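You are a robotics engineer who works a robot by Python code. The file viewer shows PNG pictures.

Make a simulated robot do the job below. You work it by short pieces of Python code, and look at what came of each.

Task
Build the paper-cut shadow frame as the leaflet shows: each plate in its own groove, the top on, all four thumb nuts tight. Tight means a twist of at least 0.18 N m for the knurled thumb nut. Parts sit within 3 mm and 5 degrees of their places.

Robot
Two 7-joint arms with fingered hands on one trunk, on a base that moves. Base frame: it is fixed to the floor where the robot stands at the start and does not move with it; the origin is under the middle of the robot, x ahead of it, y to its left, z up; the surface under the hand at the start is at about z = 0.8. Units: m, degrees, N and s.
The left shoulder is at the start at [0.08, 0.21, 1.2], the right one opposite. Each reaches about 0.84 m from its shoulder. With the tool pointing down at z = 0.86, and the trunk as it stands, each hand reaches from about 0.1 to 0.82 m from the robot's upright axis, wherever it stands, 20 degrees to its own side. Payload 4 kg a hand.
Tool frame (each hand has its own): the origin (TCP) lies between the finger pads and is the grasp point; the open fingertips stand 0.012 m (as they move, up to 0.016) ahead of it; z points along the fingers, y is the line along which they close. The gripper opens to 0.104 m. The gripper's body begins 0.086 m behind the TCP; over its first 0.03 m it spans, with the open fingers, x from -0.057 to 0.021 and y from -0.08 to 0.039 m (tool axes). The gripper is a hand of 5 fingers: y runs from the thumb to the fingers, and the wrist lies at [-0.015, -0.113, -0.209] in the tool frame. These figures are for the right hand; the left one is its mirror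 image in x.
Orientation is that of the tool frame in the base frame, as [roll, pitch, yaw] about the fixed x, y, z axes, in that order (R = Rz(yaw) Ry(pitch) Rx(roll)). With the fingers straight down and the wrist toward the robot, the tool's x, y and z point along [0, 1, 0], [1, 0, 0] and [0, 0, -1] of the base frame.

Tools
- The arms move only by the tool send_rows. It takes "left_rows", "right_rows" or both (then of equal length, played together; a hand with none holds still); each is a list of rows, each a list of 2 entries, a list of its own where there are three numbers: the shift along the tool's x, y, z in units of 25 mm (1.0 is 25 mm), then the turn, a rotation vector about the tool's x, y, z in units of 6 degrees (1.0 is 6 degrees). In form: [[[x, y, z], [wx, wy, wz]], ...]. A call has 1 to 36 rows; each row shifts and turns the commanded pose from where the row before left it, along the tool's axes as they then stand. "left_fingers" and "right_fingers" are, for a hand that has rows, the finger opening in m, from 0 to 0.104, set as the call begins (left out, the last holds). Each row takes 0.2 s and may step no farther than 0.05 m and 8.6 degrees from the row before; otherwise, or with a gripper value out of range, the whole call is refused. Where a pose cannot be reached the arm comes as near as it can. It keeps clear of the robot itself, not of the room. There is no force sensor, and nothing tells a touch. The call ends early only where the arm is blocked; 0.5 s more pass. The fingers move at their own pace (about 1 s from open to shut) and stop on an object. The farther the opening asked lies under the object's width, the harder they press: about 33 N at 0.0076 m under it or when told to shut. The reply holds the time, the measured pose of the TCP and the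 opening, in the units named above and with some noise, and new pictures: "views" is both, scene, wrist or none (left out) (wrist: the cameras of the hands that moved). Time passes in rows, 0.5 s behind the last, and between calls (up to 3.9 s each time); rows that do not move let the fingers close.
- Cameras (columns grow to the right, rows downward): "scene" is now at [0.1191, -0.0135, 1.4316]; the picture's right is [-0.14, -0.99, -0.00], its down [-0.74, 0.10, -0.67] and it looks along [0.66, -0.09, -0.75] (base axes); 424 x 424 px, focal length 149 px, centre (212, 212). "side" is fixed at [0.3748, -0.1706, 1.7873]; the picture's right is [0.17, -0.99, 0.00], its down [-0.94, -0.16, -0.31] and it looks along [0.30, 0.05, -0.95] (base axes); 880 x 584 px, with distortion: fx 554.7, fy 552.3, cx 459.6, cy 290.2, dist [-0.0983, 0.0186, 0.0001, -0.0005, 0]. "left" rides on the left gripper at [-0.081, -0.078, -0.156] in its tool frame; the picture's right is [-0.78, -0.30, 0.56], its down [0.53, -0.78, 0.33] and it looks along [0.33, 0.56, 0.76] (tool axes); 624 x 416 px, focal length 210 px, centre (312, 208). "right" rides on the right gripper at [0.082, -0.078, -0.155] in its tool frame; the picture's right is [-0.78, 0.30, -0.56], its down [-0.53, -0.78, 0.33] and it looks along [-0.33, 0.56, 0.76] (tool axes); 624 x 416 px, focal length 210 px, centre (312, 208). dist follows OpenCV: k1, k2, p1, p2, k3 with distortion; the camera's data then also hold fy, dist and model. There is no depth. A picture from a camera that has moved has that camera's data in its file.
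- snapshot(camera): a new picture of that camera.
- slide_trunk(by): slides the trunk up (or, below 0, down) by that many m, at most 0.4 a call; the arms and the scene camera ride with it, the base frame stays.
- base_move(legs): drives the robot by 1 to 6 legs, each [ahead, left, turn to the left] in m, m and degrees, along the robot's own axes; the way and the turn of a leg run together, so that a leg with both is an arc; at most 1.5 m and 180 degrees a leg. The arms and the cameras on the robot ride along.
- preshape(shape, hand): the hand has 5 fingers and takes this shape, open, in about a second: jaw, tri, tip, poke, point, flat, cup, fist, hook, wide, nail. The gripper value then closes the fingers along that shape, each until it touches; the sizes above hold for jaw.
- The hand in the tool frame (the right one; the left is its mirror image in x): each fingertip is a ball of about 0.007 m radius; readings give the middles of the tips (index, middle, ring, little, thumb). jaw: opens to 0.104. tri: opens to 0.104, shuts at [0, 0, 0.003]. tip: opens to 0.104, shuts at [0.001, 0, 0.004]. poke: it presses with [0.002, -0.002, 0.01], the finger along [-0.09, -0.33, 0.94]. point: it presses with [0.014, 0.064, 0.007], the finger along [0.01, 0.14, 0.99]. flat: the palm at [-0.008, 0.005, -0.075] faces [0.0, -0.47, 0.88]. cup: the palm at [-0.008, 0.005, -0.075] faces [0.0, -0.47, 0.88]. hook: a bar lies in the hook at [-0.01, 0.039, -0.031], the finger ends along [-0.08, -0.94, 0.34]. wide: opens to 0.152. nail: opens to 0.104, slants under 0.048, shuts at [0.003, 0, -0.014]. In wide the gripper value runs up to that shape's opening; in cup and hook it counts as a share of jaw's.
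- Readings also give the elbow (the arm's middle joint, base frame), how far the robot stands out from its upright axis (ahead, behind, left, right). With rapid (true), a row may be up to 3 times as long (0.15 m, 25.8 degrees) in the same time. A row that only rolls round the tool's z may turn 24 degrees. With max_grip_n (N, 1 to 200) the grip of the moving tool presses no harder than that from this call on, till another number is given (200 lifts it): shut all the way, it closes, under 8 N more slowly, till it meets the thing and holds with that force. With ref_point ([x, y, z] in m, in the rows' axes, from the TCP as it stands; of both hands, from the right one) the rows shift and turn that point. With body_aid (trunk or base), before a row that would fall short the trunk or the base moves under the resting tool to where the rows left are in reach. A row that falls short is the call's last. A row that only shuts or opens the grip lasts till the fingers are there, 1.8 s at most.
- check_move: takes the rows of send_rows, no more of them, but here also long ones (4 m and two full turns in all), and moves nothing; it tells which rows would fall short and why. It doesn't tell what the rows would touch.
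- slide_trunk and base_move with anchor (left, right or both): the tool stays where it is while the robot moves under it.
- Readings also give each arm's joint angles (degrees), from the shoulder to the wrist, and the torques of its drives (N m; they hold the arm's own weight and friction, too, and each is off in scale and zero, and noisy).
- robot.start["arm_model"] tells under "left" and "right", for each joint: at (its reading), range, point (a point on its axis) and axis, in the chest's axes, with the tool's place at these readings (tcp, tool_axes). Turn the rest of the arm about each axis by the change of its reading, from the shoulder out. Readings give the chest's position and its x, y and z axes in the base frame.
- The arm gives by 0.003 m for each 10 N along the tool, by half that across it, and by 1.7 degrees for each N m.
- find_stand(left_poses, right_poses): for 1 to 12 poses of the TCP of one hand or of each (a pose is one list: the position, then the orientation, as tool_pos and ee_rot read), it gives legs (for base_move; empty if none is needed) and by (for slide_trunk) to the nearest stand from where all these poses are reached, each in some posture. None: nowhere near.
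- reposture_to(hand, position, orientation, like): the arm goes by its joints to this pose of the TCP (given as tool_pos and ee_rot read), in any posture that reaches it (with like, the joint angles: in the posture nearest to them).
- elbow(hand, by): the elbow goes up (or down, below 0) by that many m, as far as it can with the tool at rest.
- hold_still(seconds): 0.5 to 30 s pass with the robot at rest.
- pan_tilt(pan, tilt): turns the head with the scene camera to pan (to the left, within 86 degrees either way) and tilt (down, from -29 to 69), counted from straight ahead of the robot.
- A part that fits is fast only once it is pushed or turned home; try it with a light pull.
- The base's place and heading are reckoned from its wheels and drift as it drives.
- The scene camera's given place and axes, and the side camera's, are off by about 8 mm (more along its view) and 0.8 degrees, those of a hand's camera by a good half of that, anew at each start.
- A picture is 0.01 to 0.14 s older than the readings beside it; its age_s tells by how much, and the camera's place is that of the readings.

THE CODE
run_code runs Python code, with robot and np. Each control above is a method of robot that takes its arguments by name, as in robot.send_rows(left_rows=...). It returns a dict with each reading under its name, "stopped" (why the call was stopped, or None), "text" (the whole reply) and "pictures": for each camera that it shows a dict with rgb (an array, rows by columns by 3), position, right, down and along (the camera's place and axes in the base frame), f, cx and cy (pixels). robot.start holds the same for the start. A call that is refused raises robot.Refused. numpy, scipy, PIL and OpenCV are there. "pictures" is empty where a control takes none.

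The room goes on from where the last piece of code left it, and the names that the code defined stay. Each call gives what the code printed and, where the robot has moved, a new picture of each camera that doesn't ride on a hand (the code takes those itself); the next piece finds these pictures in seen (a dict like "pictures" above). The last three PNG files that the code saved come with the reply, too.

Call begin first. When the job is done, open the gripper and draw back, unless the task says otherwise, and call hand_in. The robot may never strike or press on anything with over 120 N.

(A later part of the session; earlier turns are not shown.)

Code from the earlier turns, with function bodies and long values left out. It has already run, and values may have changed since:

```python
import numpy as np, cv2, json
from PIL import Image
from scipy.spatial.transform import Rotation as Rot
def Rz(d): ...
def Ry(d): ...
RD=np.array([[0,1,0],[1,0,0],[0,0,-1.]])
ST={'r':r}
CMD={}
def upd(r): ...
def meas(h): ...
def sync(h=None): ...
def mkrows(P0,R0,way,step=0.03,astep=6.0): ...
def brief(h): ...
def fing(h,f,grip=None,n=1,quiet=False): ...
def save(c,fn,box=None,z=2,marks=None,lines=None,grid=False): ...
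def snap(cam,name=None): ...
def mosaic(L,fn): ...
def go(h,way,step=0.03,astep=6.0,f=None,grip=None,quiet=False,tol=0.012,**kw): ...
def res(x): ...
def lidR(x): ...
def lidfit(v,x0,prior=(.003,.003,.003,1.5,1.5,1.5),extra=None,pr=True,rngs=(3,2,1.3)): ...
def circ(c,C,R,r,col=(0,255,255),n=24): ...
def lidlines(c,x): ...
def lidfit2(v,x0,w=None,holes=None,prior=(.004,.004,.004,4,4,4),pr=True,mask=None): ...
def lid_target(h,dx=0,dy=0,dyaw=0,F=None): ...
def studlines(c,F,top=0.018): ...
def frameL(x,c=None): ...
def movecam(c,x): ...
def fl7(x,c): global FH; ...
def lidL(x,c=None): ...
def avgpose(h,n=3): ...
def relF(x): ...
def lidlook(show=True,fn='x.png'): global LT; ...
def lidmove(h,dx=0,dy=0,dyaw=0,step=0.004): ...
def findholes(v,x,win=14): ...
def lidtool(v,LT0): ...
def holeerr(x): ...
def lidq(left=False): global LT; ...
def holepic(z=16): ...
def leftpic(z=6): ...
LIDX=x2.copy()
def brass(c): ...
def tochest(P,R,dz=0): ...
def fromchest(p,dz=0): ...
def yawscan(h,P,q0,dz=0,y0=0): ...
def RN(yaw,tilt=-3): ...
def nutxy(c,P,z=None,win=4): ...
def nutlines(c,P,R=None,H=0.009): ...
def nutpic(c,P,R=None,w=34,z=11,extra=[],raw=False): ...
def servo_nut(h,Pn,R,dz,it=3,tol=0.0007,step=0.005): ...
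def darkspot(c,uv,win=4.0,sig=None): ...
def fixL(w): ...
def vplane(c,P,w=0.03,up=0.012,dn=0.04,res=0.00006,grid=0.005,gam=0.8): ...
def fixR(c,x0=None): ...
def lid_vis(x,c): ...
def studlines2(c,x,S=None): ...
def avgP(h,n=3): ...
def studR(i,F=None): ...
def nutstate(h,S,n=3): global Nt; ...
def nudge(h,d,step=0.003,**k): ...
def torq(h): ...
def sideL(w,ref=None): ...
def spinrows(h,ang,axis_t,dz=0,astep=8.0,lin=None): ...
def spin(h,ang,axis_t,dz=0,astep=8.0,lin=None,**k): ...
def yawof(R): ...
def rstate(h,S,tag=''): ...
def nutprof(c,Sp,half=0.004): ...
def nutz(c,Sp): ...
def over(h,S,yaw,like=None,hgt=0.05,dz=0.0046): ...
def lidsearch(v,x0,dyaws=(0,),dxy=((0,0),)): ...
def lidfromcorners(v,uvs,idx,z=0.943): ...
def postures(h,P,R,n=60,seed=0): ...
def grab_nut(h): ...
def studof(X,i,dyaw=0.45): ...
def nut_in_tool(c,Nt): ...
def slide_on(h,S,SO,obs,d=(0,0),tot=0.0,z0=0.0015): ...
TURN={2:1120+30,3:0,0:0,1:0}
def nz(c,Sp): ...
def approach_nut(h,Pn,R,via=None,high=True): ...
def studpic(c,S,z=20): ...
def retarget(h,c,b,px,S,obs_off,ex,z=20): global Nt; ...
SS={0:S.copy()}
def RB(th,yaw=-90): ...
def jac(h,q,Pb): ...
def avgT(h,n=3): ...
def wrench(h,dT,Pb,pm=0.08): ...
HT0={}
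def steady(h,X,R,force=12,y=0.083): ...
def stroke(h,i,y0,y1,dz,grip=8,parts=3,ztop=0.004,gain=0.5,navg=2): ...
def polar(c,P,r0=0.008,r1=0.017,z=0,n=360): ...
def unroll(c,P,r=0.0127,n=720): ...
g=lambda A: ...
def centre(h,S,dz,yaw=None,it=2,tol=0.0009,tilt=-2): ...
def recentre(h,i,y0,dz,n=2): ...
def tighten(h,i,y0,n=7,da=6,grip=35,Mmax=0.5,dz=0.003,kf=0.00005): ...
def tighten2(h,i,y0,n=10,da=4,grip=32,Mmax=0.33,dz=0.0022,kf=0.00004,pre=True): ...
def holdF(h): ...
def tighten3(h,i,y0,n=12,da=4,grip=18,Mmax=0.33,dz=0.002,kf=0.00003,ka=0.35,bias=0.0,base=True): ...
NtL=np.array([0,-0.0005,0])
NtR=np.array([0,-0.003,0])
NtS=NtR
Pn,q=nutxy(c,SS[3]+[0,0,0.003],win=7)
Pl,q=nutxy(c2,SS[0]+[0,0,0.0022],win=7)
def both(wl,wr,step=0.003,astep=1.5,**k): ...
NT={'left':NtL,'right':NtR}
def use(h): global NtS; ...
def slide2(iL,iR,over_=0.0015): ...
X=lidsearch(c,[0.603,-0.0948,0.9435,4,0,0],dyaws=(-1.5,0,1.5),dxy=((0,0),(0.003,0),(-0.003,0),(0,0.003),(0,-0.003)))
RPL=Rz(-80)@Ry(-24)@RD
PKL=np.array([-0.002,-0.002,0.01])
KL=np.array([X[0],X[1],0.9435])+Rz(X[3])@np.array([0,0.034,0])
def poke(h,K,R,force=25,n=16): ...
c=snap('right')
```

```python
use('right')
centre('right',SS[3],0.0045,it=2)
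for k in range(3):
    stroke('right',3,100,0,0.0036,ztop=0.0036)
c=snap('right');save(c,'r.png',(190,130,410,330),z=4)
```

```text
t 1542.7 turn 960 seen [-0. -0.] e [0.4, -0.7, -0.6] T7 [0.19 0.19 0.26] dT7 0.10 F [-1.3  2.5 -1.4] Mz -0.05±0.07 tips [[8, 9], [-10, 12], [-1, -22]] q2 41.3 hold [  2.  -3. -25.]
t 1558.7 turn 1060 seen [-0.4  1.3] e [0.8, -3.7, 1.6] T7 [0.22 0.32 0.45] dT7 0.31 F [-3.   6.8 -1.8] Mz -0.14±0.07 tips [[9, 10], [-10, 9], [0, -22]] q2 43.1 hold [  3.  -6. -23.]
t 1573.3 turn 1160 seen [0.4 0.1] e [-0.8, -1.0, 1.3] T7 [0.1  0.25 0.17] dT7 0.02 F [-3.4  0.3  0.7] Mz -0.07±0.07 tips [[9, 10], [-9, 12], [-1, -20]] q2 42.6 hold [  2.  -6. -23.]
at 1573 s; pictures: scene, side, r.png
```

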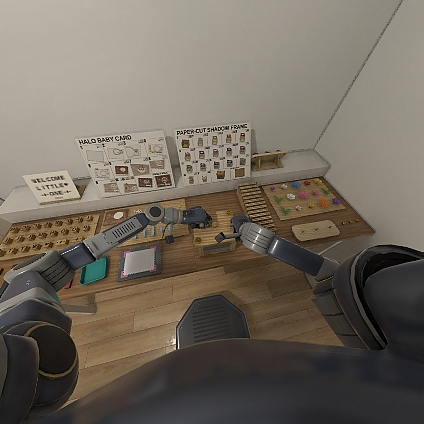

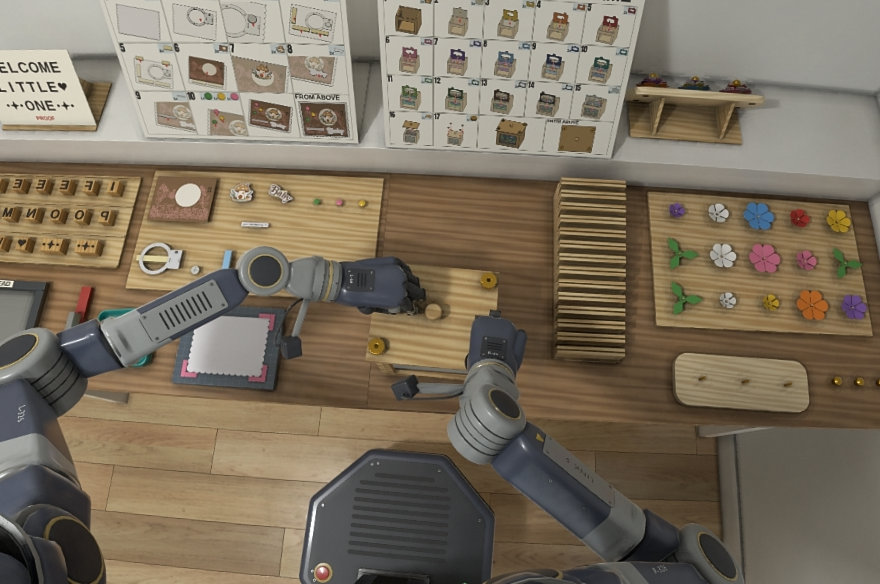

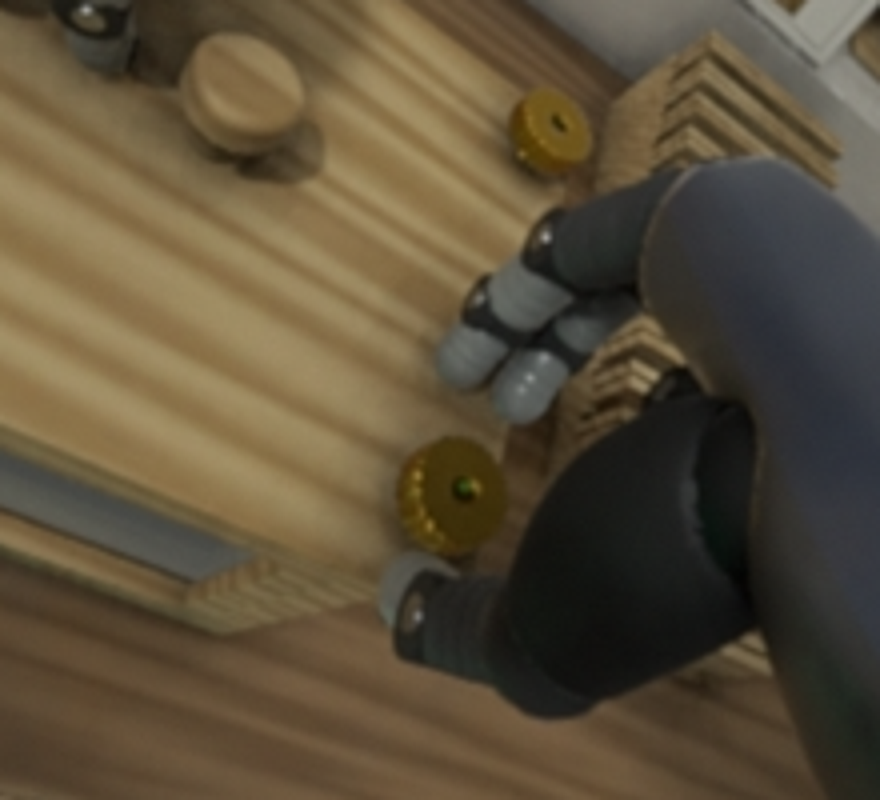

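```python
o=tighten3('right',3,95,n=14,da=5,dz=0.0025)
c=snap('right');Pn,q=nutxy(c,SS[3]+[0,0,0.0022],win=7);print((Pn-SS[3])*1000,q)
save(c,'r.png',(190,130,410,330),z=4)
```

```text
seen [-0.6 -1.6] -0.21
  seen [-0.5  1.7] -0.31
  seen [-0.1  0.1] -0.31
0 dT7 -0.00 F [-0.1 -1.1 -1.1] M [-0.02 -0.01 -0.02] lag -0.7 e [ 0.9 -0.3  1.1] asym 0.5 tips [[11, 8, 4], [-10, 8, 3], [0, -22, 3]]
5 dT7 0.06 F [-1.4 -0.5 -2.3] M [-0.02 -0.04 -0.06] lag -0.8 e [ 0.6 -0.1  1.1] asym 1.7 tips [[11, 8, 4], [-7, 9, 3], [-1, -22, 4]]
10 dT7 0.05 F [-0.  -0.4 -2.5] M [-0.01 -0.04 -0.13] lag -0.3 e [ 0.5 -0.3  1.1] asym 1.8 tips [[11, 7, 3], [-8, 9, 4], [-2, -22, 2]]
15 dT7 -0.02 F [ 0.1 -1.6 -2.2] M [-0.01 -0.06 -0.08] lag -0.5 e [1.4 0.6 3. ] asym 0.3 tips [[8, 9, 4], [-8, 9, 3], [-1, -22, 3]]
20 dT7 0.03 F [ 0.6 -1.3 -2.8] M [-0.03 -0.03 -0.14] lag -0.5 e [1.6 0.5 3. ] asym 0.3 tips [[8, 9, 4], [-8, 9, 3], [-1, -22, 3]]
25 dT7 -0.02 F [ 2.  -0.1 -5.4] M [-0.01 -0.03 -0.13] lag -0.3 e [ 0.3 -0.6  1.5] asym -0.2 tips [[9, 9, 4], [-9, 9, 3], [-1, -22, 3]]
30 dT7 0.02 F [ 1.5 -0.4 -3.2] M [ 0.   -0.05 -0.14] lag -0.3 e [ 0.3 -0.7  1.5] asym -0.2 tips [[9, 9, 4], [-9, 9, 3], [-2, -21, 4]]
35 dT7 -0.08 F [ 3.5 -0.8 -3.1] M [-0.    0.03 -0.09] lag -0.2 e [ 0.  -0.6  1.4] asym -0.2 tips [[9, 9, 4], [-9, 9, 3], [-2, -23, 3]]
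40 dT7 0.12 F [ 0.4 -0.9 -0.9] M [ 0.03 -0.01 -0.22] lag -0.3 e [-0.2 -0.4  1.3] asym 2.6 tips [[8, 8, 4], [-10, 11, 4], [-4, -22, 2]]
45 dT7 0.20 F [ 2.3 -0.3 -2. ] M [-0.01 -0.03 -0.38] lag 0.3 e [ 0.4 -0.2  1.4] asym -0.6 tips [[9, 10, 3], [-9, 9, 3], [-5, -23, 2]]
50 dT7 0.40 F [-0.8  2.5 -3. ] M [-0.1  -0.03 -0.47] lag 0.1 e [ 2.9 -2.1  2.1] asym -0.8 tips [[10, 9, 3], [-10, 8, 3], [-4, -22, 2]]
torque reached
held: vs baseline Mz -0.44; vs release dT7 0.26 F [-1.6  0.4 -3. ] Mz -0.32±0.07 [[8.0, 9.0, 4.0], [-9.0, 7.0, 2.0], [-4.0, -22.0, 3.0]] hold (array([  2.7,  -5.4, -23.2]), array([ 0.6021, -0.0668,  0.9467]))
[ 1.291  -1.6031  2.2   ] -0.25716567
at 1606 s; pictures: scene, side, r.png
```

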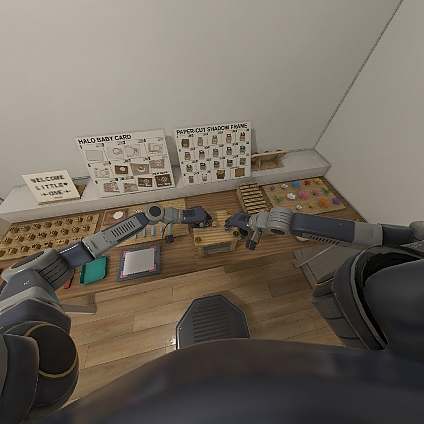

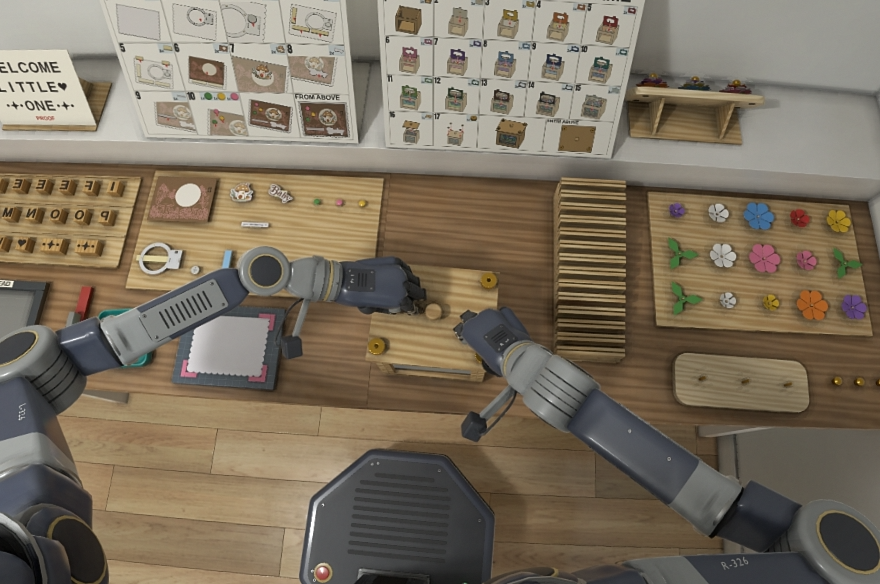

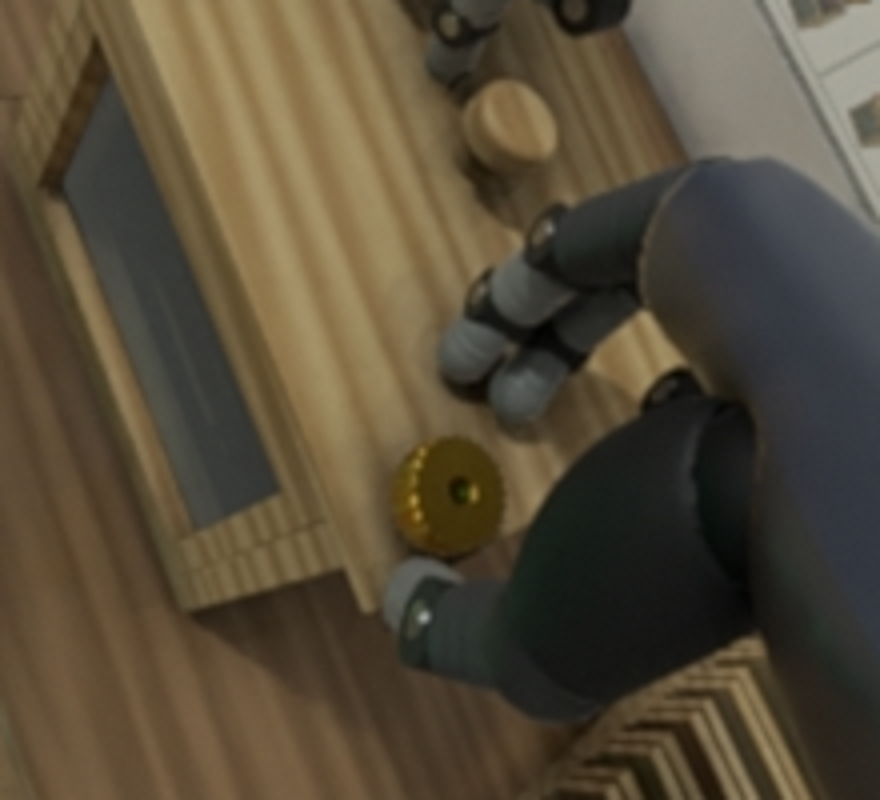

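```python
o=tighten3('right',3,75,n=9,da=4,dz=0.003,Mmax=0.35)
c=snap('right');Pn,q=nutxy(c,SS[3]+[0,0,0.0022],win=7);print((Pn-SS[3])*1000,q,TURN)
```

```text
seen [ 1.2 -1.6] -0.25
  seen [-1.2  0.3] -0.34
  seen [0.5 0.4] -0.3
0 dT7 -0.07 F [ 1.3 -1.2  0. ] M [0.01 0.04 0.02] lag -0.7 e [-0.8 -0.4  5.1] asym 2.5 tips [[9, 9, 5], [-9, 12, 3], [1, -22, 3]]
4 dT7 -0.09 F [ 0.6 -1.9 -0.8] M [0.02 0.02 0.02] lag -0.3 e [-0.8 -0.3  4.8] asym 3.8 tips [[10, 8, 4], [-9, 12, 3], [0, -22, 3]]
8 dT7 -0.08 F [ 3.8 -2.1 -3.2] M [-0.01  0.01 -0.16] lag -0.3 e [0.1 1.4 3.6] asym 3.3 tips [[9, 8, 5], [-8, 11, 4], [0, -22, 3]]
12 dT7 -0.09 F [ 5.2 -0.9 -2.3] M [ 0.01 -0.02 -0.15] lag -0.5 e [0.2 1.2 3.7] asym 3.4 tips [[9, 8, 4], [-8, 11, 4], [0, -22, 3]]
16 dT7 -0.08 F [ 4.7 -2.7  0.4] M [-0.01 -0.01 -0.17] lag -0.6 e [ 1.7 -0.9  2.8] asym 1.8 tips [[9, 9, 3], [-8, 11, 4], [0, -22, 3]]
20 dT7 -0.10 F [ 5.2 -3.1  0.2] M [-0.05 -0.   -0.18] lag -0.7 e [ 2.  -1.1  2.8] asym 2.1 tips [[10, 8, 6], [-8, 11, 4], [1, -22, 3]]
24 dT7 -0.10 F [ 4.6 -3.8  2.1] M [-0.03 -0.   -0.18] lag -0.6 e [1.9 0.4 3.6] asym 2.1 tips [[10, 8, 6], [-8, 11, 4], [1, -22, 3]]
28 dT7 -0.10 F [ 7.1 -3.1 -1. ] M [ 0.01  0.02 -0.23] lag -0.7 e [ 0.4 -0.4  2.5] asym 1.4 tips [[9, 8, 4], [-8, 10, 3], [1, -22, 3]]
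32 dT7 -0.12 F [ 6.1 -3.3 -1.2] M [-0.04 -0.01 -0.18] lag -0.4 e [ 0.4 -0.5  2.4] asym 1.4 tips [[9, 8, 4], [-8, 10, 3], [0, -22, 2]]
36 dT7 -0.16 F [ 5.6 -4.7 -0.2] M [-0.05 -0.03 -0.18] lag -0.1 e [ 0.3 -0.6  2.5] asym 1.4 tips [[9, 8, 4], [-8, 10, 3], [0, -22, 2]]
held: vs baseline Mz -0.13; vs release dT7 -0.19 F [ 6.3 -4.1 -1.4] Mz -0.12±0.07 [[9.0, 8.0, 4.0], [-8.0, 10.0, 3.0], [-0.0, -22.0, 2.0]] hold (array([  1.7,  -4.7, -24.8]), array([ 0.6012, -0.0681,  0.9479]))
[ 0.3481 -1.2821  2.2   ] -0.2852931 {2: 1210, 3: 1246, 0: 1519, 1: 56}
at 1634 s; pictures: scene, side
```

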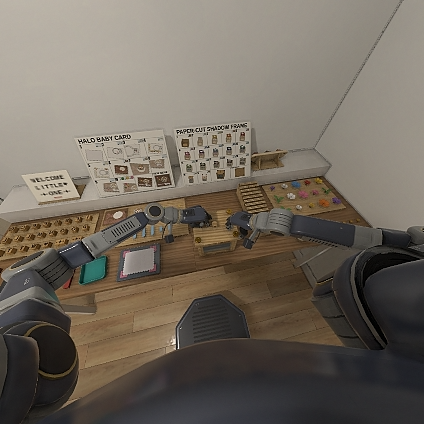

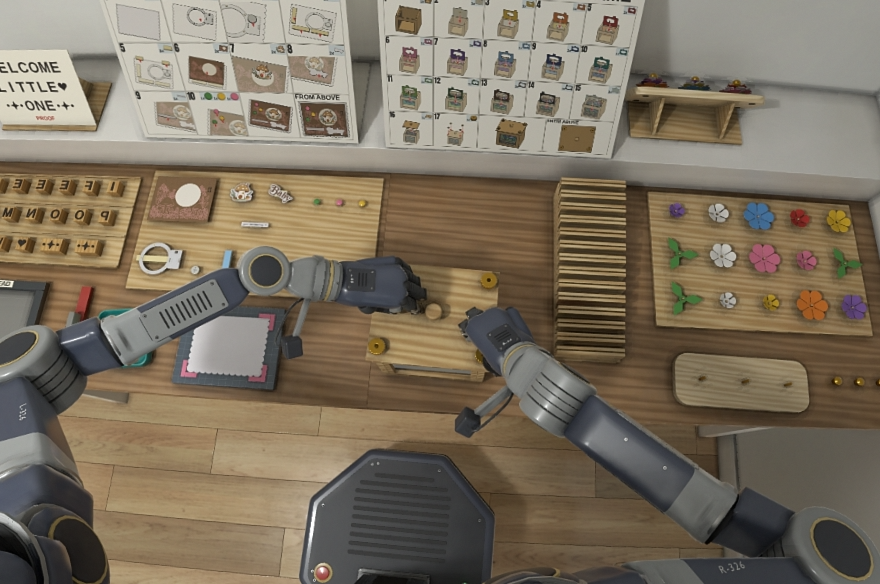

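```python
def touchz(h,S,dz0=0.005,n=12):
    centre(h,S,dz0,it=2);T0,_=avgT(h,3);L=[]
    for k in range(n):
        nudge(h,[0,0,-0.0008]);Pm,Rm=avgP(h,2);w,_=wrench(h,torq(h)-T0,S);t=np.array(ST['r'][h+'_fingertips'])[[0,1,4]]@Rm.T+Pm
        print(k,'tcp dz %.1f'%((Pm[2]-S[2])*1000),'tips z-S',((t[:,2]-S[2])*1000).round(1),'F',w[:3].round(1))
        if -w[2]>4: break
    nudge(h,[0,0,0.0008*(k+1)])
touchz('right',SS[3])
c=snap('left');save(c,'l.png')
```

```text
0 tcp dz 4.7 tips z-S [2.2 1.4 1. ] F [ 0.1 -0.  -0.3]
1 tcp dz 4.4 tips z-S [1.9 1.1 0.7] F [-0.5 -0.3  0.4]
2 tcp dz 4.2 tips z-S [1.7 0.9 0.5] F [ 0.  -0.1 -0.1]
3 tcp dz 2.8 tips z-S [ 0.4 -0.5 -1.1] F [ 0.8  0.6 -3.2]
4 tcp dz 2.9 tips z-S [ 0.3 -0.5 -1.5] F [-0.3 -0.2 -1.4]
5 tcp dz 2.5 tips z-S [-0.  -0.8 -1.8] F [ 1.1  0.8 -4.4]
at 1648 s; pictures: scene, side, l.png
```

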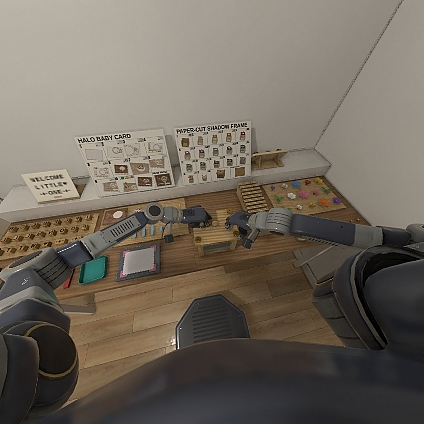

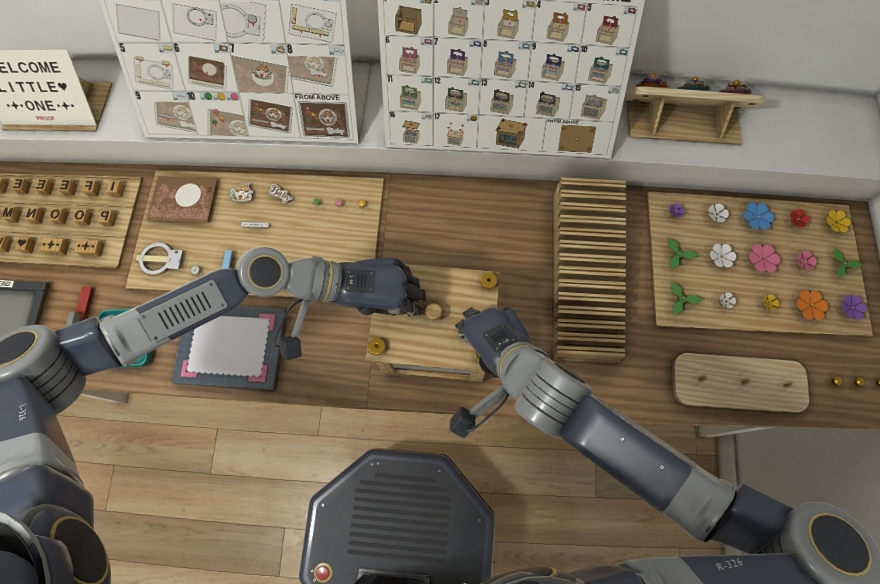

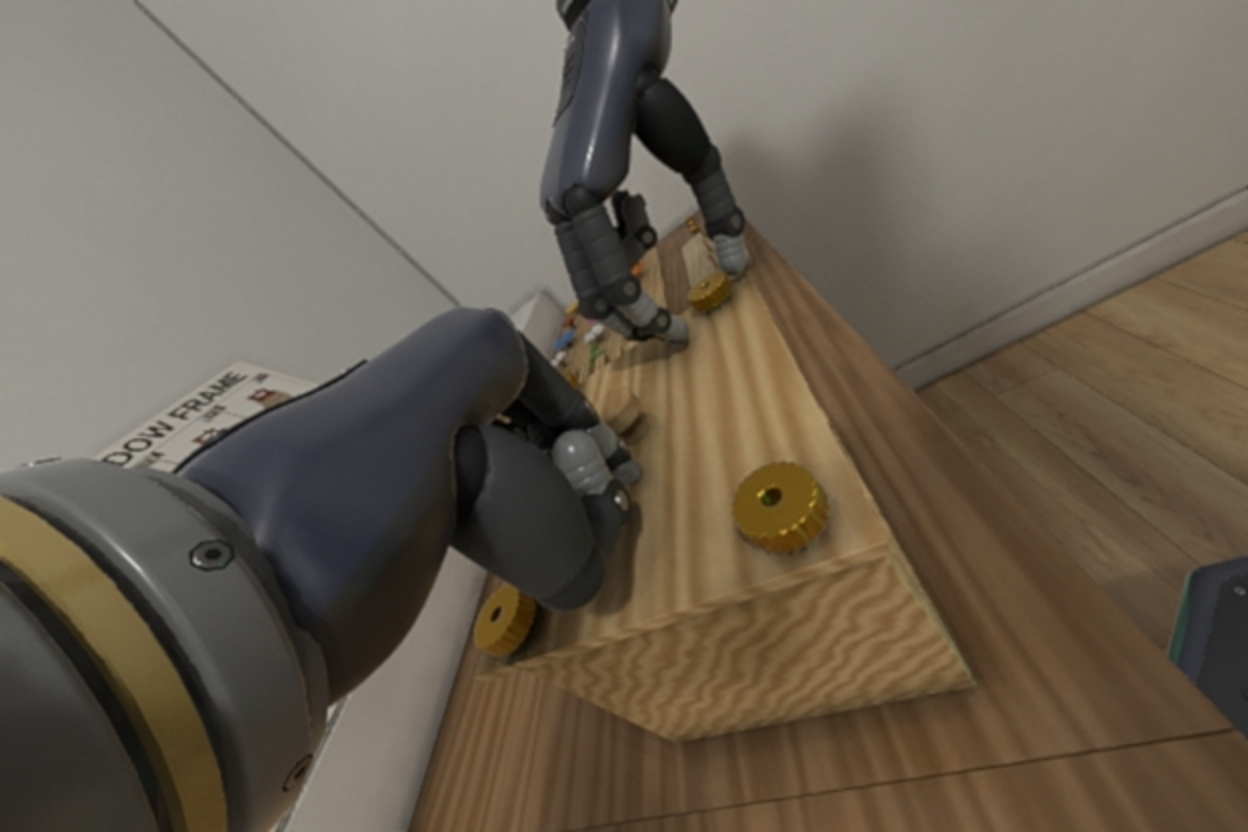

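```python
centre('right',SS[3],0.007,it=2)
o=tighten3('right',3,95,n=14,da=5,dz=0.006,Mmax=0.33)
c=snap('right');Pn,q=nutxy(c,SS[3]+[0,0,0.0022],win=7);print((Pn-SS[3])*1000,q,TURN)
```

```text
seen [ 1.6 -1. ] -0.26
  seen [-2.4  0.4] -0.35
  seen [1.5 0.1] -0.35
0 dT7 -0.19 F [ 2.5 -1.   1.2] M [ 0.03 -0.01  0.09] lag -0.9 e [-2.1  0.1  5.2] asym 3.1 tips [[9, 7, 3], [-8, 10, 4], [1, -23, 3]]
5 dT7 -0.07 F [ 2.3 -1.2 -1.4] M [-0.02 -0.04 -0.07] lag -0.5 e [-1.8 -0.   5.1] asym 4.6 tips [[10, 6, 4], [-8, 10, 4], [0, -22, 3]]
10 dT7 -0.12 F [ 4.   0.3 -1.3] M [-0.    0.02 -0.06] lag -0.6 e [-1.   3.1  6.7] asym 4.6 tips [[10, 6, 4], [-8, 10, 4], [-1, -22, 4]]
15 dT7 -0.10 F [ 3.7 -2.7  1.3] M [-0.01 -0.02 -0.11] lag -0.4 e [-0.9  1.3  5.8] asym 2.7 tips [[10, 8, 4], [-8, 10, 4], [-2, -22, 2]]
20 dT7 -0.08 F [ 4.6 -0.4  0.6] M [-0.05  0.01 -0.09] lag -0.4 e [-0.1  0.9  6.8] asym 2.6 tips [[10, 7, 4], [-10, 9, 5], [0, -21, 2]]
25 dT7 0.08 F [ 0.6 -1.5  0. ] M [-0.03  0.07 -0.12] lag -0.3 e [3.3 1.1 6.8] asym -3.8 tips [[1, 11, 5], [-10, 7, 3], [5, -22, 3]]
30 dT7 0.12 F [-2.5 -0.6 -0.5] M [-0.02  0.06 -0.06] lag -0.8 e [ 4.3 -0.8  6.3] asym -4.6 tips [[8, 11, 5], [-9, 6, 3], [-1, -22, 3]]
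35 dT7 0.13 F [-5.9  0.2  0.7] M [-0.04 -0.01  0.07] lag -0.4 e [ 3.3 -1.   5.7] asym -3.5 tips [[8, 11, 5], [-10, 7, 3], [-3, -21, 2]]
40 dT7 0.34 F [-5.8  1.9  0.9] M [-0.08 -0.06 -0.17] lag -0.5 e [ 2.7 -0.8  5.9] asym -0.7 tips [[8, 9, 4], [-9, 8, 3], [-4, -21, 2]]
45 dT7 0.32 F [-7.6  0.4  1.3] M [-0.09 -0.04 -0.18] lag -0.4 e [ 2.3 -1.2  6. ] asym -1.6 tips [[8, 10, 5], [-9, 8, 3], [-4, -21, 2]]
50 dT7 0.41 F [-6.5  3.4 -1.5] M [-0.1   0.   -0.22] lag -0.4 e [ 3.3 -0.6  8.3] asym -1.2 tips [[8, 10, 5], [-9, 9, 4], [-3, -22, 2]]
55 dT7 0.41 F [-6.2  4.2  0.7] M [-0.06 -0.01 -0.18] lag -0.5 e [ 3.6 -0.8  8.4] asym -2.1 tips [[6, 10, 5], [-9, 8, 3], [-2, -22, 3]]
60 dT7 0.54 F [-7.5  5.4  2. ] M [-0.04 -0.05 -0.28] lag -0.4 e [ 3.4 -1.3  5.7] asym -1.7 tips [[7, 10, 5], [-9, 8, 4], [-1, -22, 4]]
65 dT7 0.55 F [-5.3  7.2  0.6] M [-0.07 -0.03 -0.27] lag -0.3 e [ 3.3 -1.3  5.8] asym -1.7 tips [[7, 10, 5], [-9, 8, 4], [-1, -22, 4]]
70 dT7 0.49 F [-6.3  5.8 -0.9] M [-0.02 -0.03 -0.3 ] lag -0.8 e [ 2.5 -2.9  6.8] asym -1.2 tips [[7, 10, 5], [-9, 9, 3], [-1, -21, 2]]
held: vs baseline Mz -0.23; vs release dT7 0.46 F [-6.8  4.9  0.1] Mz -0.25±0.07 [[7.0, 10.0, 5.0], [-9.0, 9.0, 3.0], [-1.0, -21.0, 2.0]] hold (array([  3.5,  -4.4, -22.7]), array([ 0.6   , -0.0669,  0.947 ]))
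[ 0.5685 -0.3113  2.2   ] -0.17807674 {2: 1210, 3: 1316, 0: 1519, 1: 56}
at 1686 s; pictures: scene, side
```

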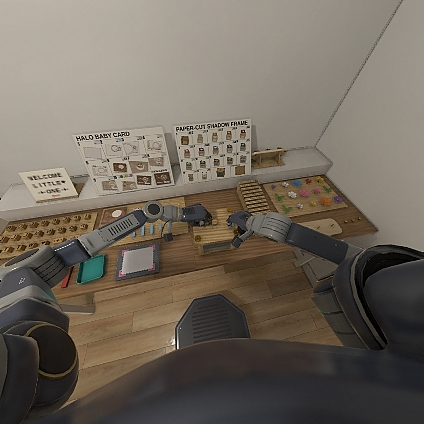

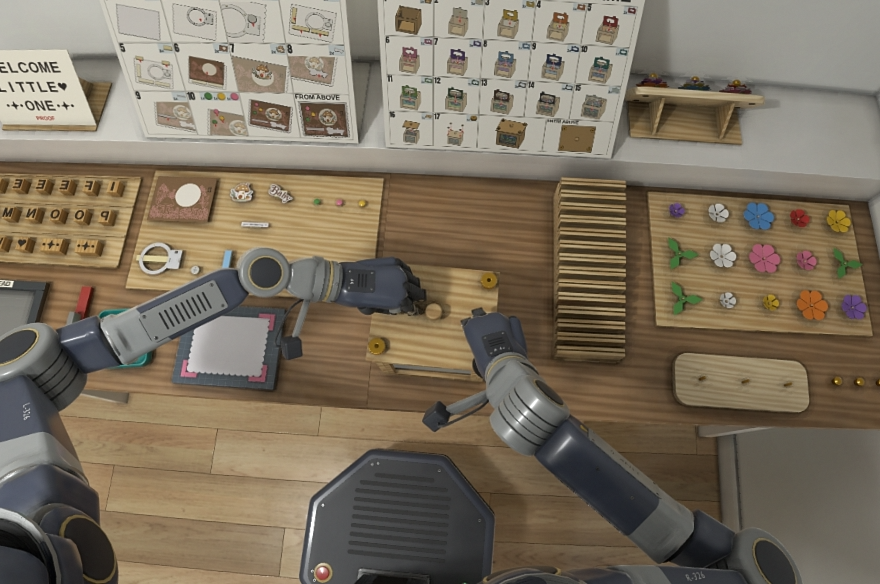

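```python
def tighten4(h,i,y0,n=10,da=4,grip=18,Mmax=0.33,dz=0.006,kf=0.00035,rec=True):
    S=SS[i];o='left' if h=='right' else 'right'
    a=y0-yawof(CMD[h][1])
    if abs(a)>1:
        centre(h,S,dz+0.001,it=1);spin(h,a,NtS,astep=8)
    recentre(h,i,y0,dz+0.0005,2)
    spin(h,3,NtS);spin(h,-3,NtS)
    Tb=[avgT(h,3)[0]]
    for k in range(2): spin(h,-n*da/2,NtS,astep=4);Tb.append(avgT(h,3)[0])
    spin(h,n*da+3,NtS,astep=8);spin(h,-3,NtS);centre(h,S,dz,yaw=y0,it=2);Tb=np.array(Tb)
    pf=np.polyfit([0,n/2,n],Tb,2);bl=lambda k:pf[0]*k*k+pf[1]*k+pf[2]
    fing(h,0.0,grip=grip,n=2,quiet=True);out=[];over_=0;lin=np.zeros(3)
    def rd(k,m=2):
        dT=avgT(h,m)[0]-bl(k);w,sd=wrench(h,dT,S);return dT,w
    for k in range(n+1):
        if k: spin(h,-da,NtS,astep=4,lin=lin)
        dT,w=rd(k)
        if np.linalg.norm(w[:2])>2.0:
            nudge(h,-np.clip(w[:3],-5,5)*kf*np.array([1,1,0.4]));dT,w=rd(k)
        F=w[:3];P,R=meas(h);t=np.array(ST['r'][h+'_fingertips'])[[0,1,4]]*1000;out.append(w[5]);asym=t[1,1]-t[0,1]
        lin=-np.clip(F,-4,4)*kf*np.array([1,1,0.4])
        print(k*da,'dT7 %.2f'%dT[6],'F',w[:3].round(1),'M',w[3:].round(2),'e',((P+R@NtS-S)*1000).round(1),'asym %.1f'%asym,'tips',t.round(0).astype(int).tolist())
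        if k and -w[5]>Mmax: over_+=1
        if over_>=2 or -w[5]>Mmax+0.07: print('torque reached');break
        if t[2,1]>-13.5 or abs(asym)>9: print('slipping');break
    Tg=avgT(h,4)[0];w1,sd=wrench(h,Tg-bl(k),S)
    fing(h,0.042,n=1,quiet=True);To=avgT(h,4)[0];w,sd=wrench(h,Tg-To,S);TURN[i]+=k*da
    print('held: vs baseline Mz %.2f; vs release dT7 %.2f'%(w1[5],(Tg-To)[6]),'F',w[:3].round(1),'Mz %.2f±%.2f'%(w[5],sd[5]),'hold',holdF(o),'turn',TURN[i]);return out,w[5]
o=tighten4('right',3,105,n=10,da=4,dz=0.0058)
```

```text
seen [0.2 0.6] -0.34
  seen [0.7 0.2] -0.4
0 dT7 -0.10 F [1.5 0.1 0.4] M [0.03 0.01 0.04] e [-1.7 -0.7  5.5] asym 2.0 tips [[9, 9, 4], [-9, 11, 4], [0, -21, 3]]
4 dT7 -0.01 F [1.2 0.5 2.6] M [-0.02 -0.01 -0.02] e [-1.6 -0.4  5.9] asym 2.0 tips [[9, 9, 4], [-8, 11, 4], [0, -22, 2]]
8 dT7 0.04 F [0.1 0.4 1.1] M [ 0.02  0.02 -0.04] e [-1.8 -0.6  5.6] asym 2.7 tips [[9, 8, 4], [-8, 11, 4], [-1, -22, 3]]
12 dT7 0.08 F [-0.5  0.   0.8] M [ 0.01 -0.   -0.08] e [-1.3 -0.6  4.2] asym 2.8 tips [[10, 8, 3], [-8, 11, 4], [-2, -21, 3]]
16 dT7 0.17 F [-0.5 -0.7  0.5] M [ 0.   -0.02 -0.22] e [-1.3 -0.6  4.1] asym 2.8 tips [[9, 8, 4], [-8, 11, 4], [-2, -21, 3]]
20 dT7 0.16 F [ 0.2  0.7 -2.2] M [ 0.   -0.02 -0.25] e [-2.  -0.1  5.3] asym 3.1 tips [[9, 8, 4], [-8, 11, 4], [-2, -21, 3]]
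24 dT7 0.17 F [-0.3 -1.3  0.3] M [ 0.02 -0.03 -0.27] e [-2.  -0.3  5.5] asym 3.1 tips [[9, 8, 4], [-8, 11, 4], [1, -21, 3]]
28 dT7 0.29 F [-2.2  1.7 -0.7] M [-0.02  0.01 -0.22] e [-0.9 -1.1  5.2] asym -0.3 tips [[10, 10, 4], [-9, 10, 3], [1, -21, 2]]
32 dT7 0.21 F [-1.6  0.5 -0.1] M [-0.01 -0.02 -0.19] e [-0.7 -0.6  5.2] asym -0.4 tips [[8, 10, 3], [-9, 10, 3], [0, -22, 3]]
36 dT7 0.12 F [ 0.6 -0.3 -0.7] M [ 0.01 -0.02 -0.21] e [1.3 0.5 4.7] asym -0.6 tips [[9, 10, 4], [-9, 10, 3], [0, -22, 3]]
40 dT7 0.20 F [-1.5 -0.1 -0. ] M [ 0.01  0.02 -0.2 ] e [ 1.8 -1.1  6.4] asym 0.0 tips [[10, 9, 5], [-8, 9, 3], [0, -22, 3]]
held: vs baseline Mz -0.22; vs release dT7 0.23 F [-2.3 -0.6  0.9] Mz -0.21±0.07 hold (array([  2.5,  -4.4, -23.1]), array([ 0.5997, -0.0656,  0.947 ])) turn 1356
at 1723 s; pictures: scene, side
```

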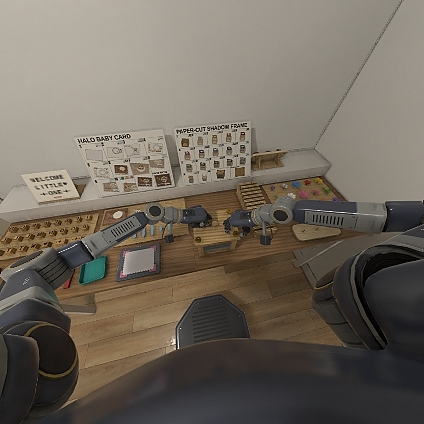

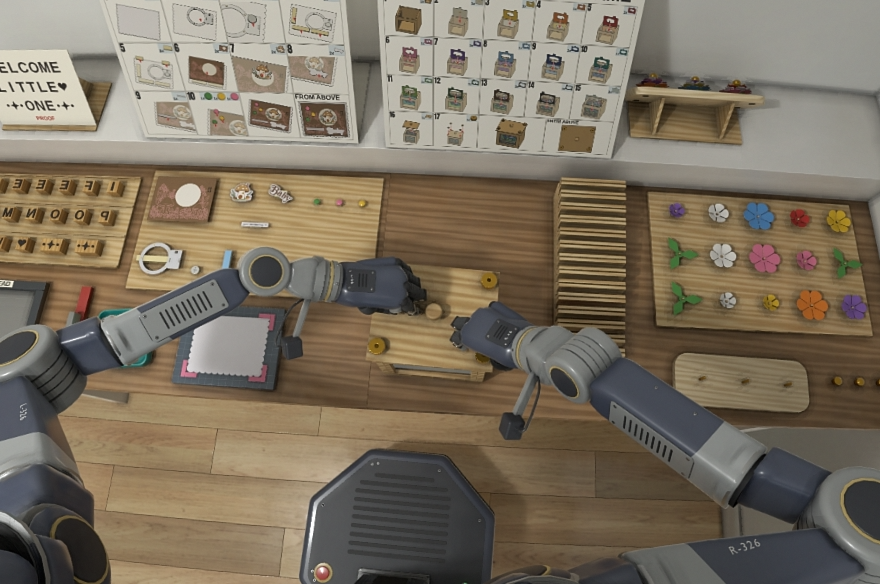

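```python
o=tighten4('right',3,105,n=10,da=4,dz=0.0052,grip=28,Mmax=0.34)
c=snap('left');save(c,'l.png',(290,100,420,200),z=8)
```

```text
seen [-1.  -1.5] -0.34
  seen [1.2 1.1] -0.45
0 dT7 0.01 F [-0.7 -0.3  2.5] M [-0.   -0.04  0.02] e [-0.4  0.3  2.6] asym 2.3 tips [[9, 9, 4], [-6, 11, 4], [0, -21, 3]]
4 dT7 0.05 F [-1.8 -0.6  0.8] M [-0.01  0.01  0.06] e [0.3 0.1 3.2] asym -0.8 tips [[11, 10, 4], [-10, 9, 3], [-1, -21, 1]]
8 dT7 0.03 F [-0.6  0.9  0.5] M [0.   0.04 0.04] e [0.2 0.1 3. ] asym -1.2 tips [[9, 10, 4], [-10, 9, 3], [0, -20, 2]]
12 dT7 0.11 F [-2.2  0.5  1. ] M [-0.   -0.02 -0.02] e [ 0.7 -1.   3.4] asym 0.9 tips [[12, 8, 3], [-10, 9, 3], [-1, -20, 2]]
16 dT7 0.17 F [-3.1 -0.   1.1] M [-0.01  0.05  0.  ] e [ 0.6 -0.5  3.6] asym -3.9 tips [[4, 12, 4], [-10, 8, 3], [1, -20, 2]]
20 dT7 0.16 F [-1.2 -0.2  0.4] M [ 0.01 -0.02 -0.16] e [1.7 0.  5.5] asym -3.5 tips [[2, 11, 5], [-9, 8, 4], [1, -20, 2]]
24 dT7 -0.02 F [-3.2  1.5  1.4] M [ 0.03 -0.02  0.21] e [ 5.3 -2.4  2.5] asym -8.8 tips [[9, 13, 5], [-9, 4, 2], [0, -18, 2]]
28 dT7 -0.10 F [-0.7  2.5 -2.3] M [ 0.01 -0.02  0.19] e [ 6.2 -2.8  2.8] asym -9.2 tips [[11, 13, 5], [-9, 4, 3], [0, -18, 1]]
slipping
held: vs baseline Mz 0.19; vs release dT7 -0.05 F [-0.5  3.  -2.5] Mz 0.16±0.07 hold (array([  2.4,  -3.8, -22.8]), array([ 0.6012, -0.0683,  0.9472])) turn 1384
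at 1760 s; pictures: scene, side, l.png
```

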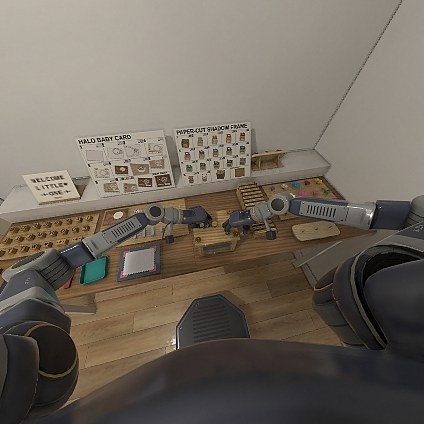

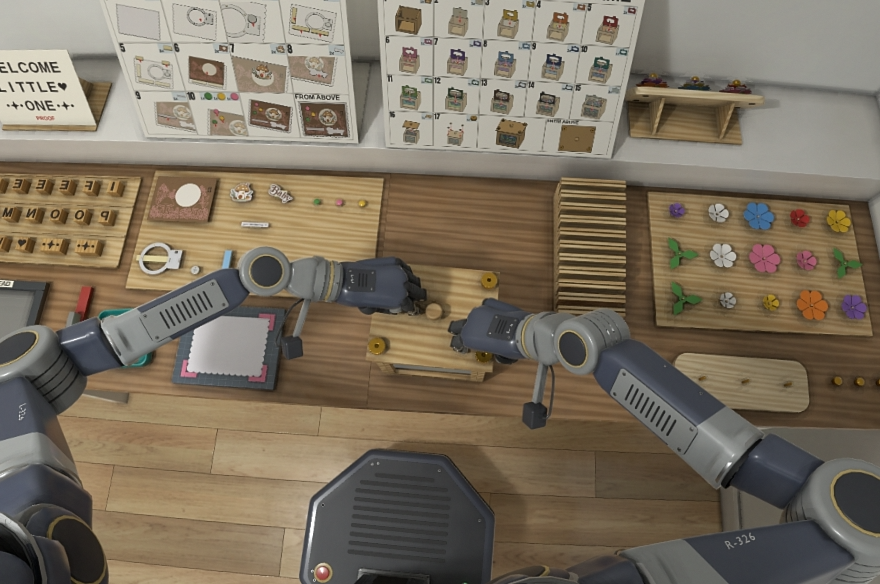

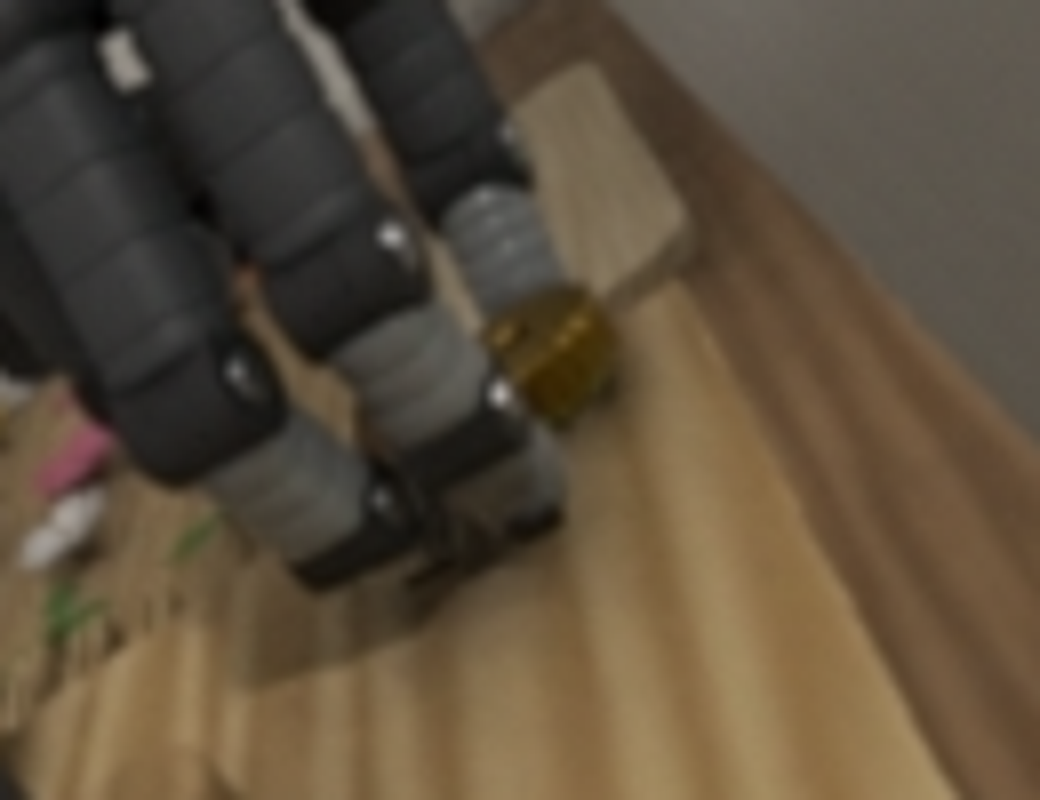

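```python
def tighten4(h,i,y0,n=10,da=4,grip=18,Mmax=0.33,dz=0.006,kf=0.00035,pics=False):
    S=SS[i];o='left' if h=='right' else 'right';global PICS;PICS=[]
    a=y0-yawof(CMD[h][1])
    if abs(a)>1:
        centre(h,S,dz+0.001,it=1);spin(h,a,NtS,astep=8)
    recentre(h,i,y0,dz+0.0005,2)
    spin(h,3,NtS);spin(h,-3,NtS)
    Tb=[avgT(h,3)[0]]
    for k in range(2): spin(h,-n*da/2,NtS,astep=4);Tb.append(avgT(h,3)[0])
    spin(h,n*da+3,NtS,astep=8);spin(h,-3,NtS);centre(h,S,dz,yaw=y0,it=2);Tb=np.array(Tb)
    pf=np.polyfit([0,n/2,n],Tb,2);bl=lambda k:pf[0]*k*k+pf[1]*k+pf[2]
    if pics: PICS.append(snap(h))
    fing(h,0.0,grip=grip,n=2,quiet=True);out=[];over_=0;lin=np.zeros(3)
    def rd(k,m=2):
        dT=avgT(h,m)[0]-bl(k);w,sd=wrench(h,dT,S);return dT,w
    for k in range(n+1):
        if k: spin(h,-da,NtS,astep=4,lin=lin)
        dT,w=rd(k)
        if np.linalg.norm(w[:2])>2.0:
            nudge(h,-np.clip(w[:3],-5,5)*kf*np.array([1,1,0.4]));dT,w=rd(k)
        F=w[:3];P,R=meas(h);t=np.array(ST['r'][h+'_fingertips'])[[0,1,4]]*1000;out.append(w[5]);asym=t[1,1]-t[0,1]
        if pics: PICS.append(snap(h))
        lin=-np.clip(F,-4,4)*kf*np.array([1,1,0.4])
        print(k*da,'dT7 %.2f'%dT[6],'F',w[:3].round(1),'M',w[3:].round(2),'e',((P+R@NtS-S)*1000).round(1),'asym %.1f'%asym,'tips',t.round(0).astype(int).tolist())
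        if k and -w[5]>Mmax: over_+=1
        if over_>=2 or -w[5]>Mmax+0.07: print('torque reached');break
        if t[2,1]>-13.5 or abs(asym)>7: print('slipping');break
    Tg=avgT(h,4)[0];w1,sd=wrench(h,Tg-bl(k),S)
    fing(h,0.042,n=1,quiet=True);To=avgT(h,4)[0];w,sd=wrench(h,Tg-To,S);TURN[i]+=k*da
    if pics: PICS.append(snap(h))
    print('held: vs baseline Mz %.2f; vs release dT7 %.2f'%(w1[5],(Tg-To)[6]),'F',w[:3].round(1),'Mz %.2f±%.2f'%(w[5],sd[5]),'hold',holdF(o) if o in HT0 else None,'turn',TURN[i]);return out,w[5]
sync('right');nudge('right',[0,0,0.003])
c=snap('right');Pn,q=nutxy(c,SS[3]+[0,0,0.0022],win=8);print((Pn-SS[3])*1000,q)
P,R=meas('right');d=SS[3]+[0,0,0.006]-R@NtS-P;nudge('right',d)
o=tighten4('right',3,105,n=10,da=4,dz=0.005,grip=12,Mmax=0.34,pics=True)
mosaic([[nutpic(c,SS[3]+[0,0,0.001],w=30,z=5,raw=True) for c in PICS[j:j+4]] for j in (0,4,8)],'m.png') if False else Image.fromarray(np.vstack([np.hstack([nutpic(c,SS[3]+[0,0,0.001],w=30,z=5,raw=True)[:295,:295] for c in (PICS+PICS[-1:]*12)[j:j+4]]) for j in (0,4,8)])).save('m.png')
```

```text
[0.2587 0.1069 2.2   ] -0.2527671
  seen [ 0.2 -0.1] -0.45
  seen [0.6 0.2] -0.49
0 dT7 -0.01 F [0.  1.3 1.3] M [0.01 0.   0.02] e [ 0.3 -1.1  5.5] asym 0.3 tips [[9, 12, 5], [-9, 12, 5], [0, -22, 2]]
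4 dT7 -0.03 F [1.1 1.1 0.3] M [ 0.   -0.02 -0.03] e [ 0.1 -1.2  5.3] asym 0.3 tips [[9, 12, 5], [-9, 12, 5], [-1, -20, 3]]
8 dT7 -0.04 F [0.8 0.5 0.2] M [0.03 0.02 0.01] e [-0.3 -1.6  5.2] asym 0.6 tips [[10, 12, 4], [-9, 13, 4], [-1, -20, 3]]
12 dT7 0.09 F [0.8 0.1 2.7] M [ 0.   -0.01 -0.13] e [-0.6 -1.6  5.3] asym 1.0 tips [[10, 12, 4], [-9, 13, 4], [-1, -20, 3]]
16 dT7 0.10 F [0.6 1.1 0.7] M [ 0.02  0.   -0.14] e [-1.5 -1.5  5.3] asym 1.0 tips [[10, 12, 4], [-9, 13, 4], [-1, -20, 3]]
20 dT7 0.10 F [ 1.6  0.8 -1.3] M [ 0.   -0.01 -0.21] e [-1.2 -1.4  5.9] asym 1.0 tips [[10, 12, 4], [-9, 13, 4], [0, -20, 3]]
24 dT7 0.18 F [ 0.9  0.7 -0. ] M [ 0.   -0.06 -0.3 ] e [-1.7 -1.4  6.1] asym 1.0 tips [[10, 12, 4], [-9, 13, 4], [0, -20, 3]]
28 dT7 0.10 F [ 1.9  0.3 -0.2] M [ 0.01 -0.01 -0.22] e [-1.3 -1.6  6.2] asym 2.6 tips [[9, 11, 4], [-8, 14, 3], [0, -19, 3]]
32 dT7 0.20 F [ 0.4  0.8 -0.4] M [-0.02 -0.01 -0.25] e [-1.7 -1.6  6.3] asym 1.6 tips [[10, 12, 4], [-8, 14, 3], [0, -19, 3]]
36 dT7 0.16 F [ 0.2 -2.3  0.1] M [-0.02 -0.02 -0.27] e [-2.1 -2.3  3.8] asym 2.3 tips [[9, 12, 5], [-8, 14, 3], [-1, -18, 3]]
40 dT7 -0.13 F [ 3.6 -2.  -1.2] M [-0.01 -0.03 -0.04] e [-6.7  0.4  4.5] asym 5.0 tips [[10, 9, 2], [-9, 14, 5], [4, -17, 2]]
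held: vs baseline Mz 0.02; vs release dT7 -0.22 F [ 3.3 -3.   0.2] Mz 0.05±0.07 hold (array([  1.5,  -3.4, -22.9]), array([ 0.601 , -0.0677,  0.9468])) turn 1424
at 1799 s; pictures: scene, side, m.png
```

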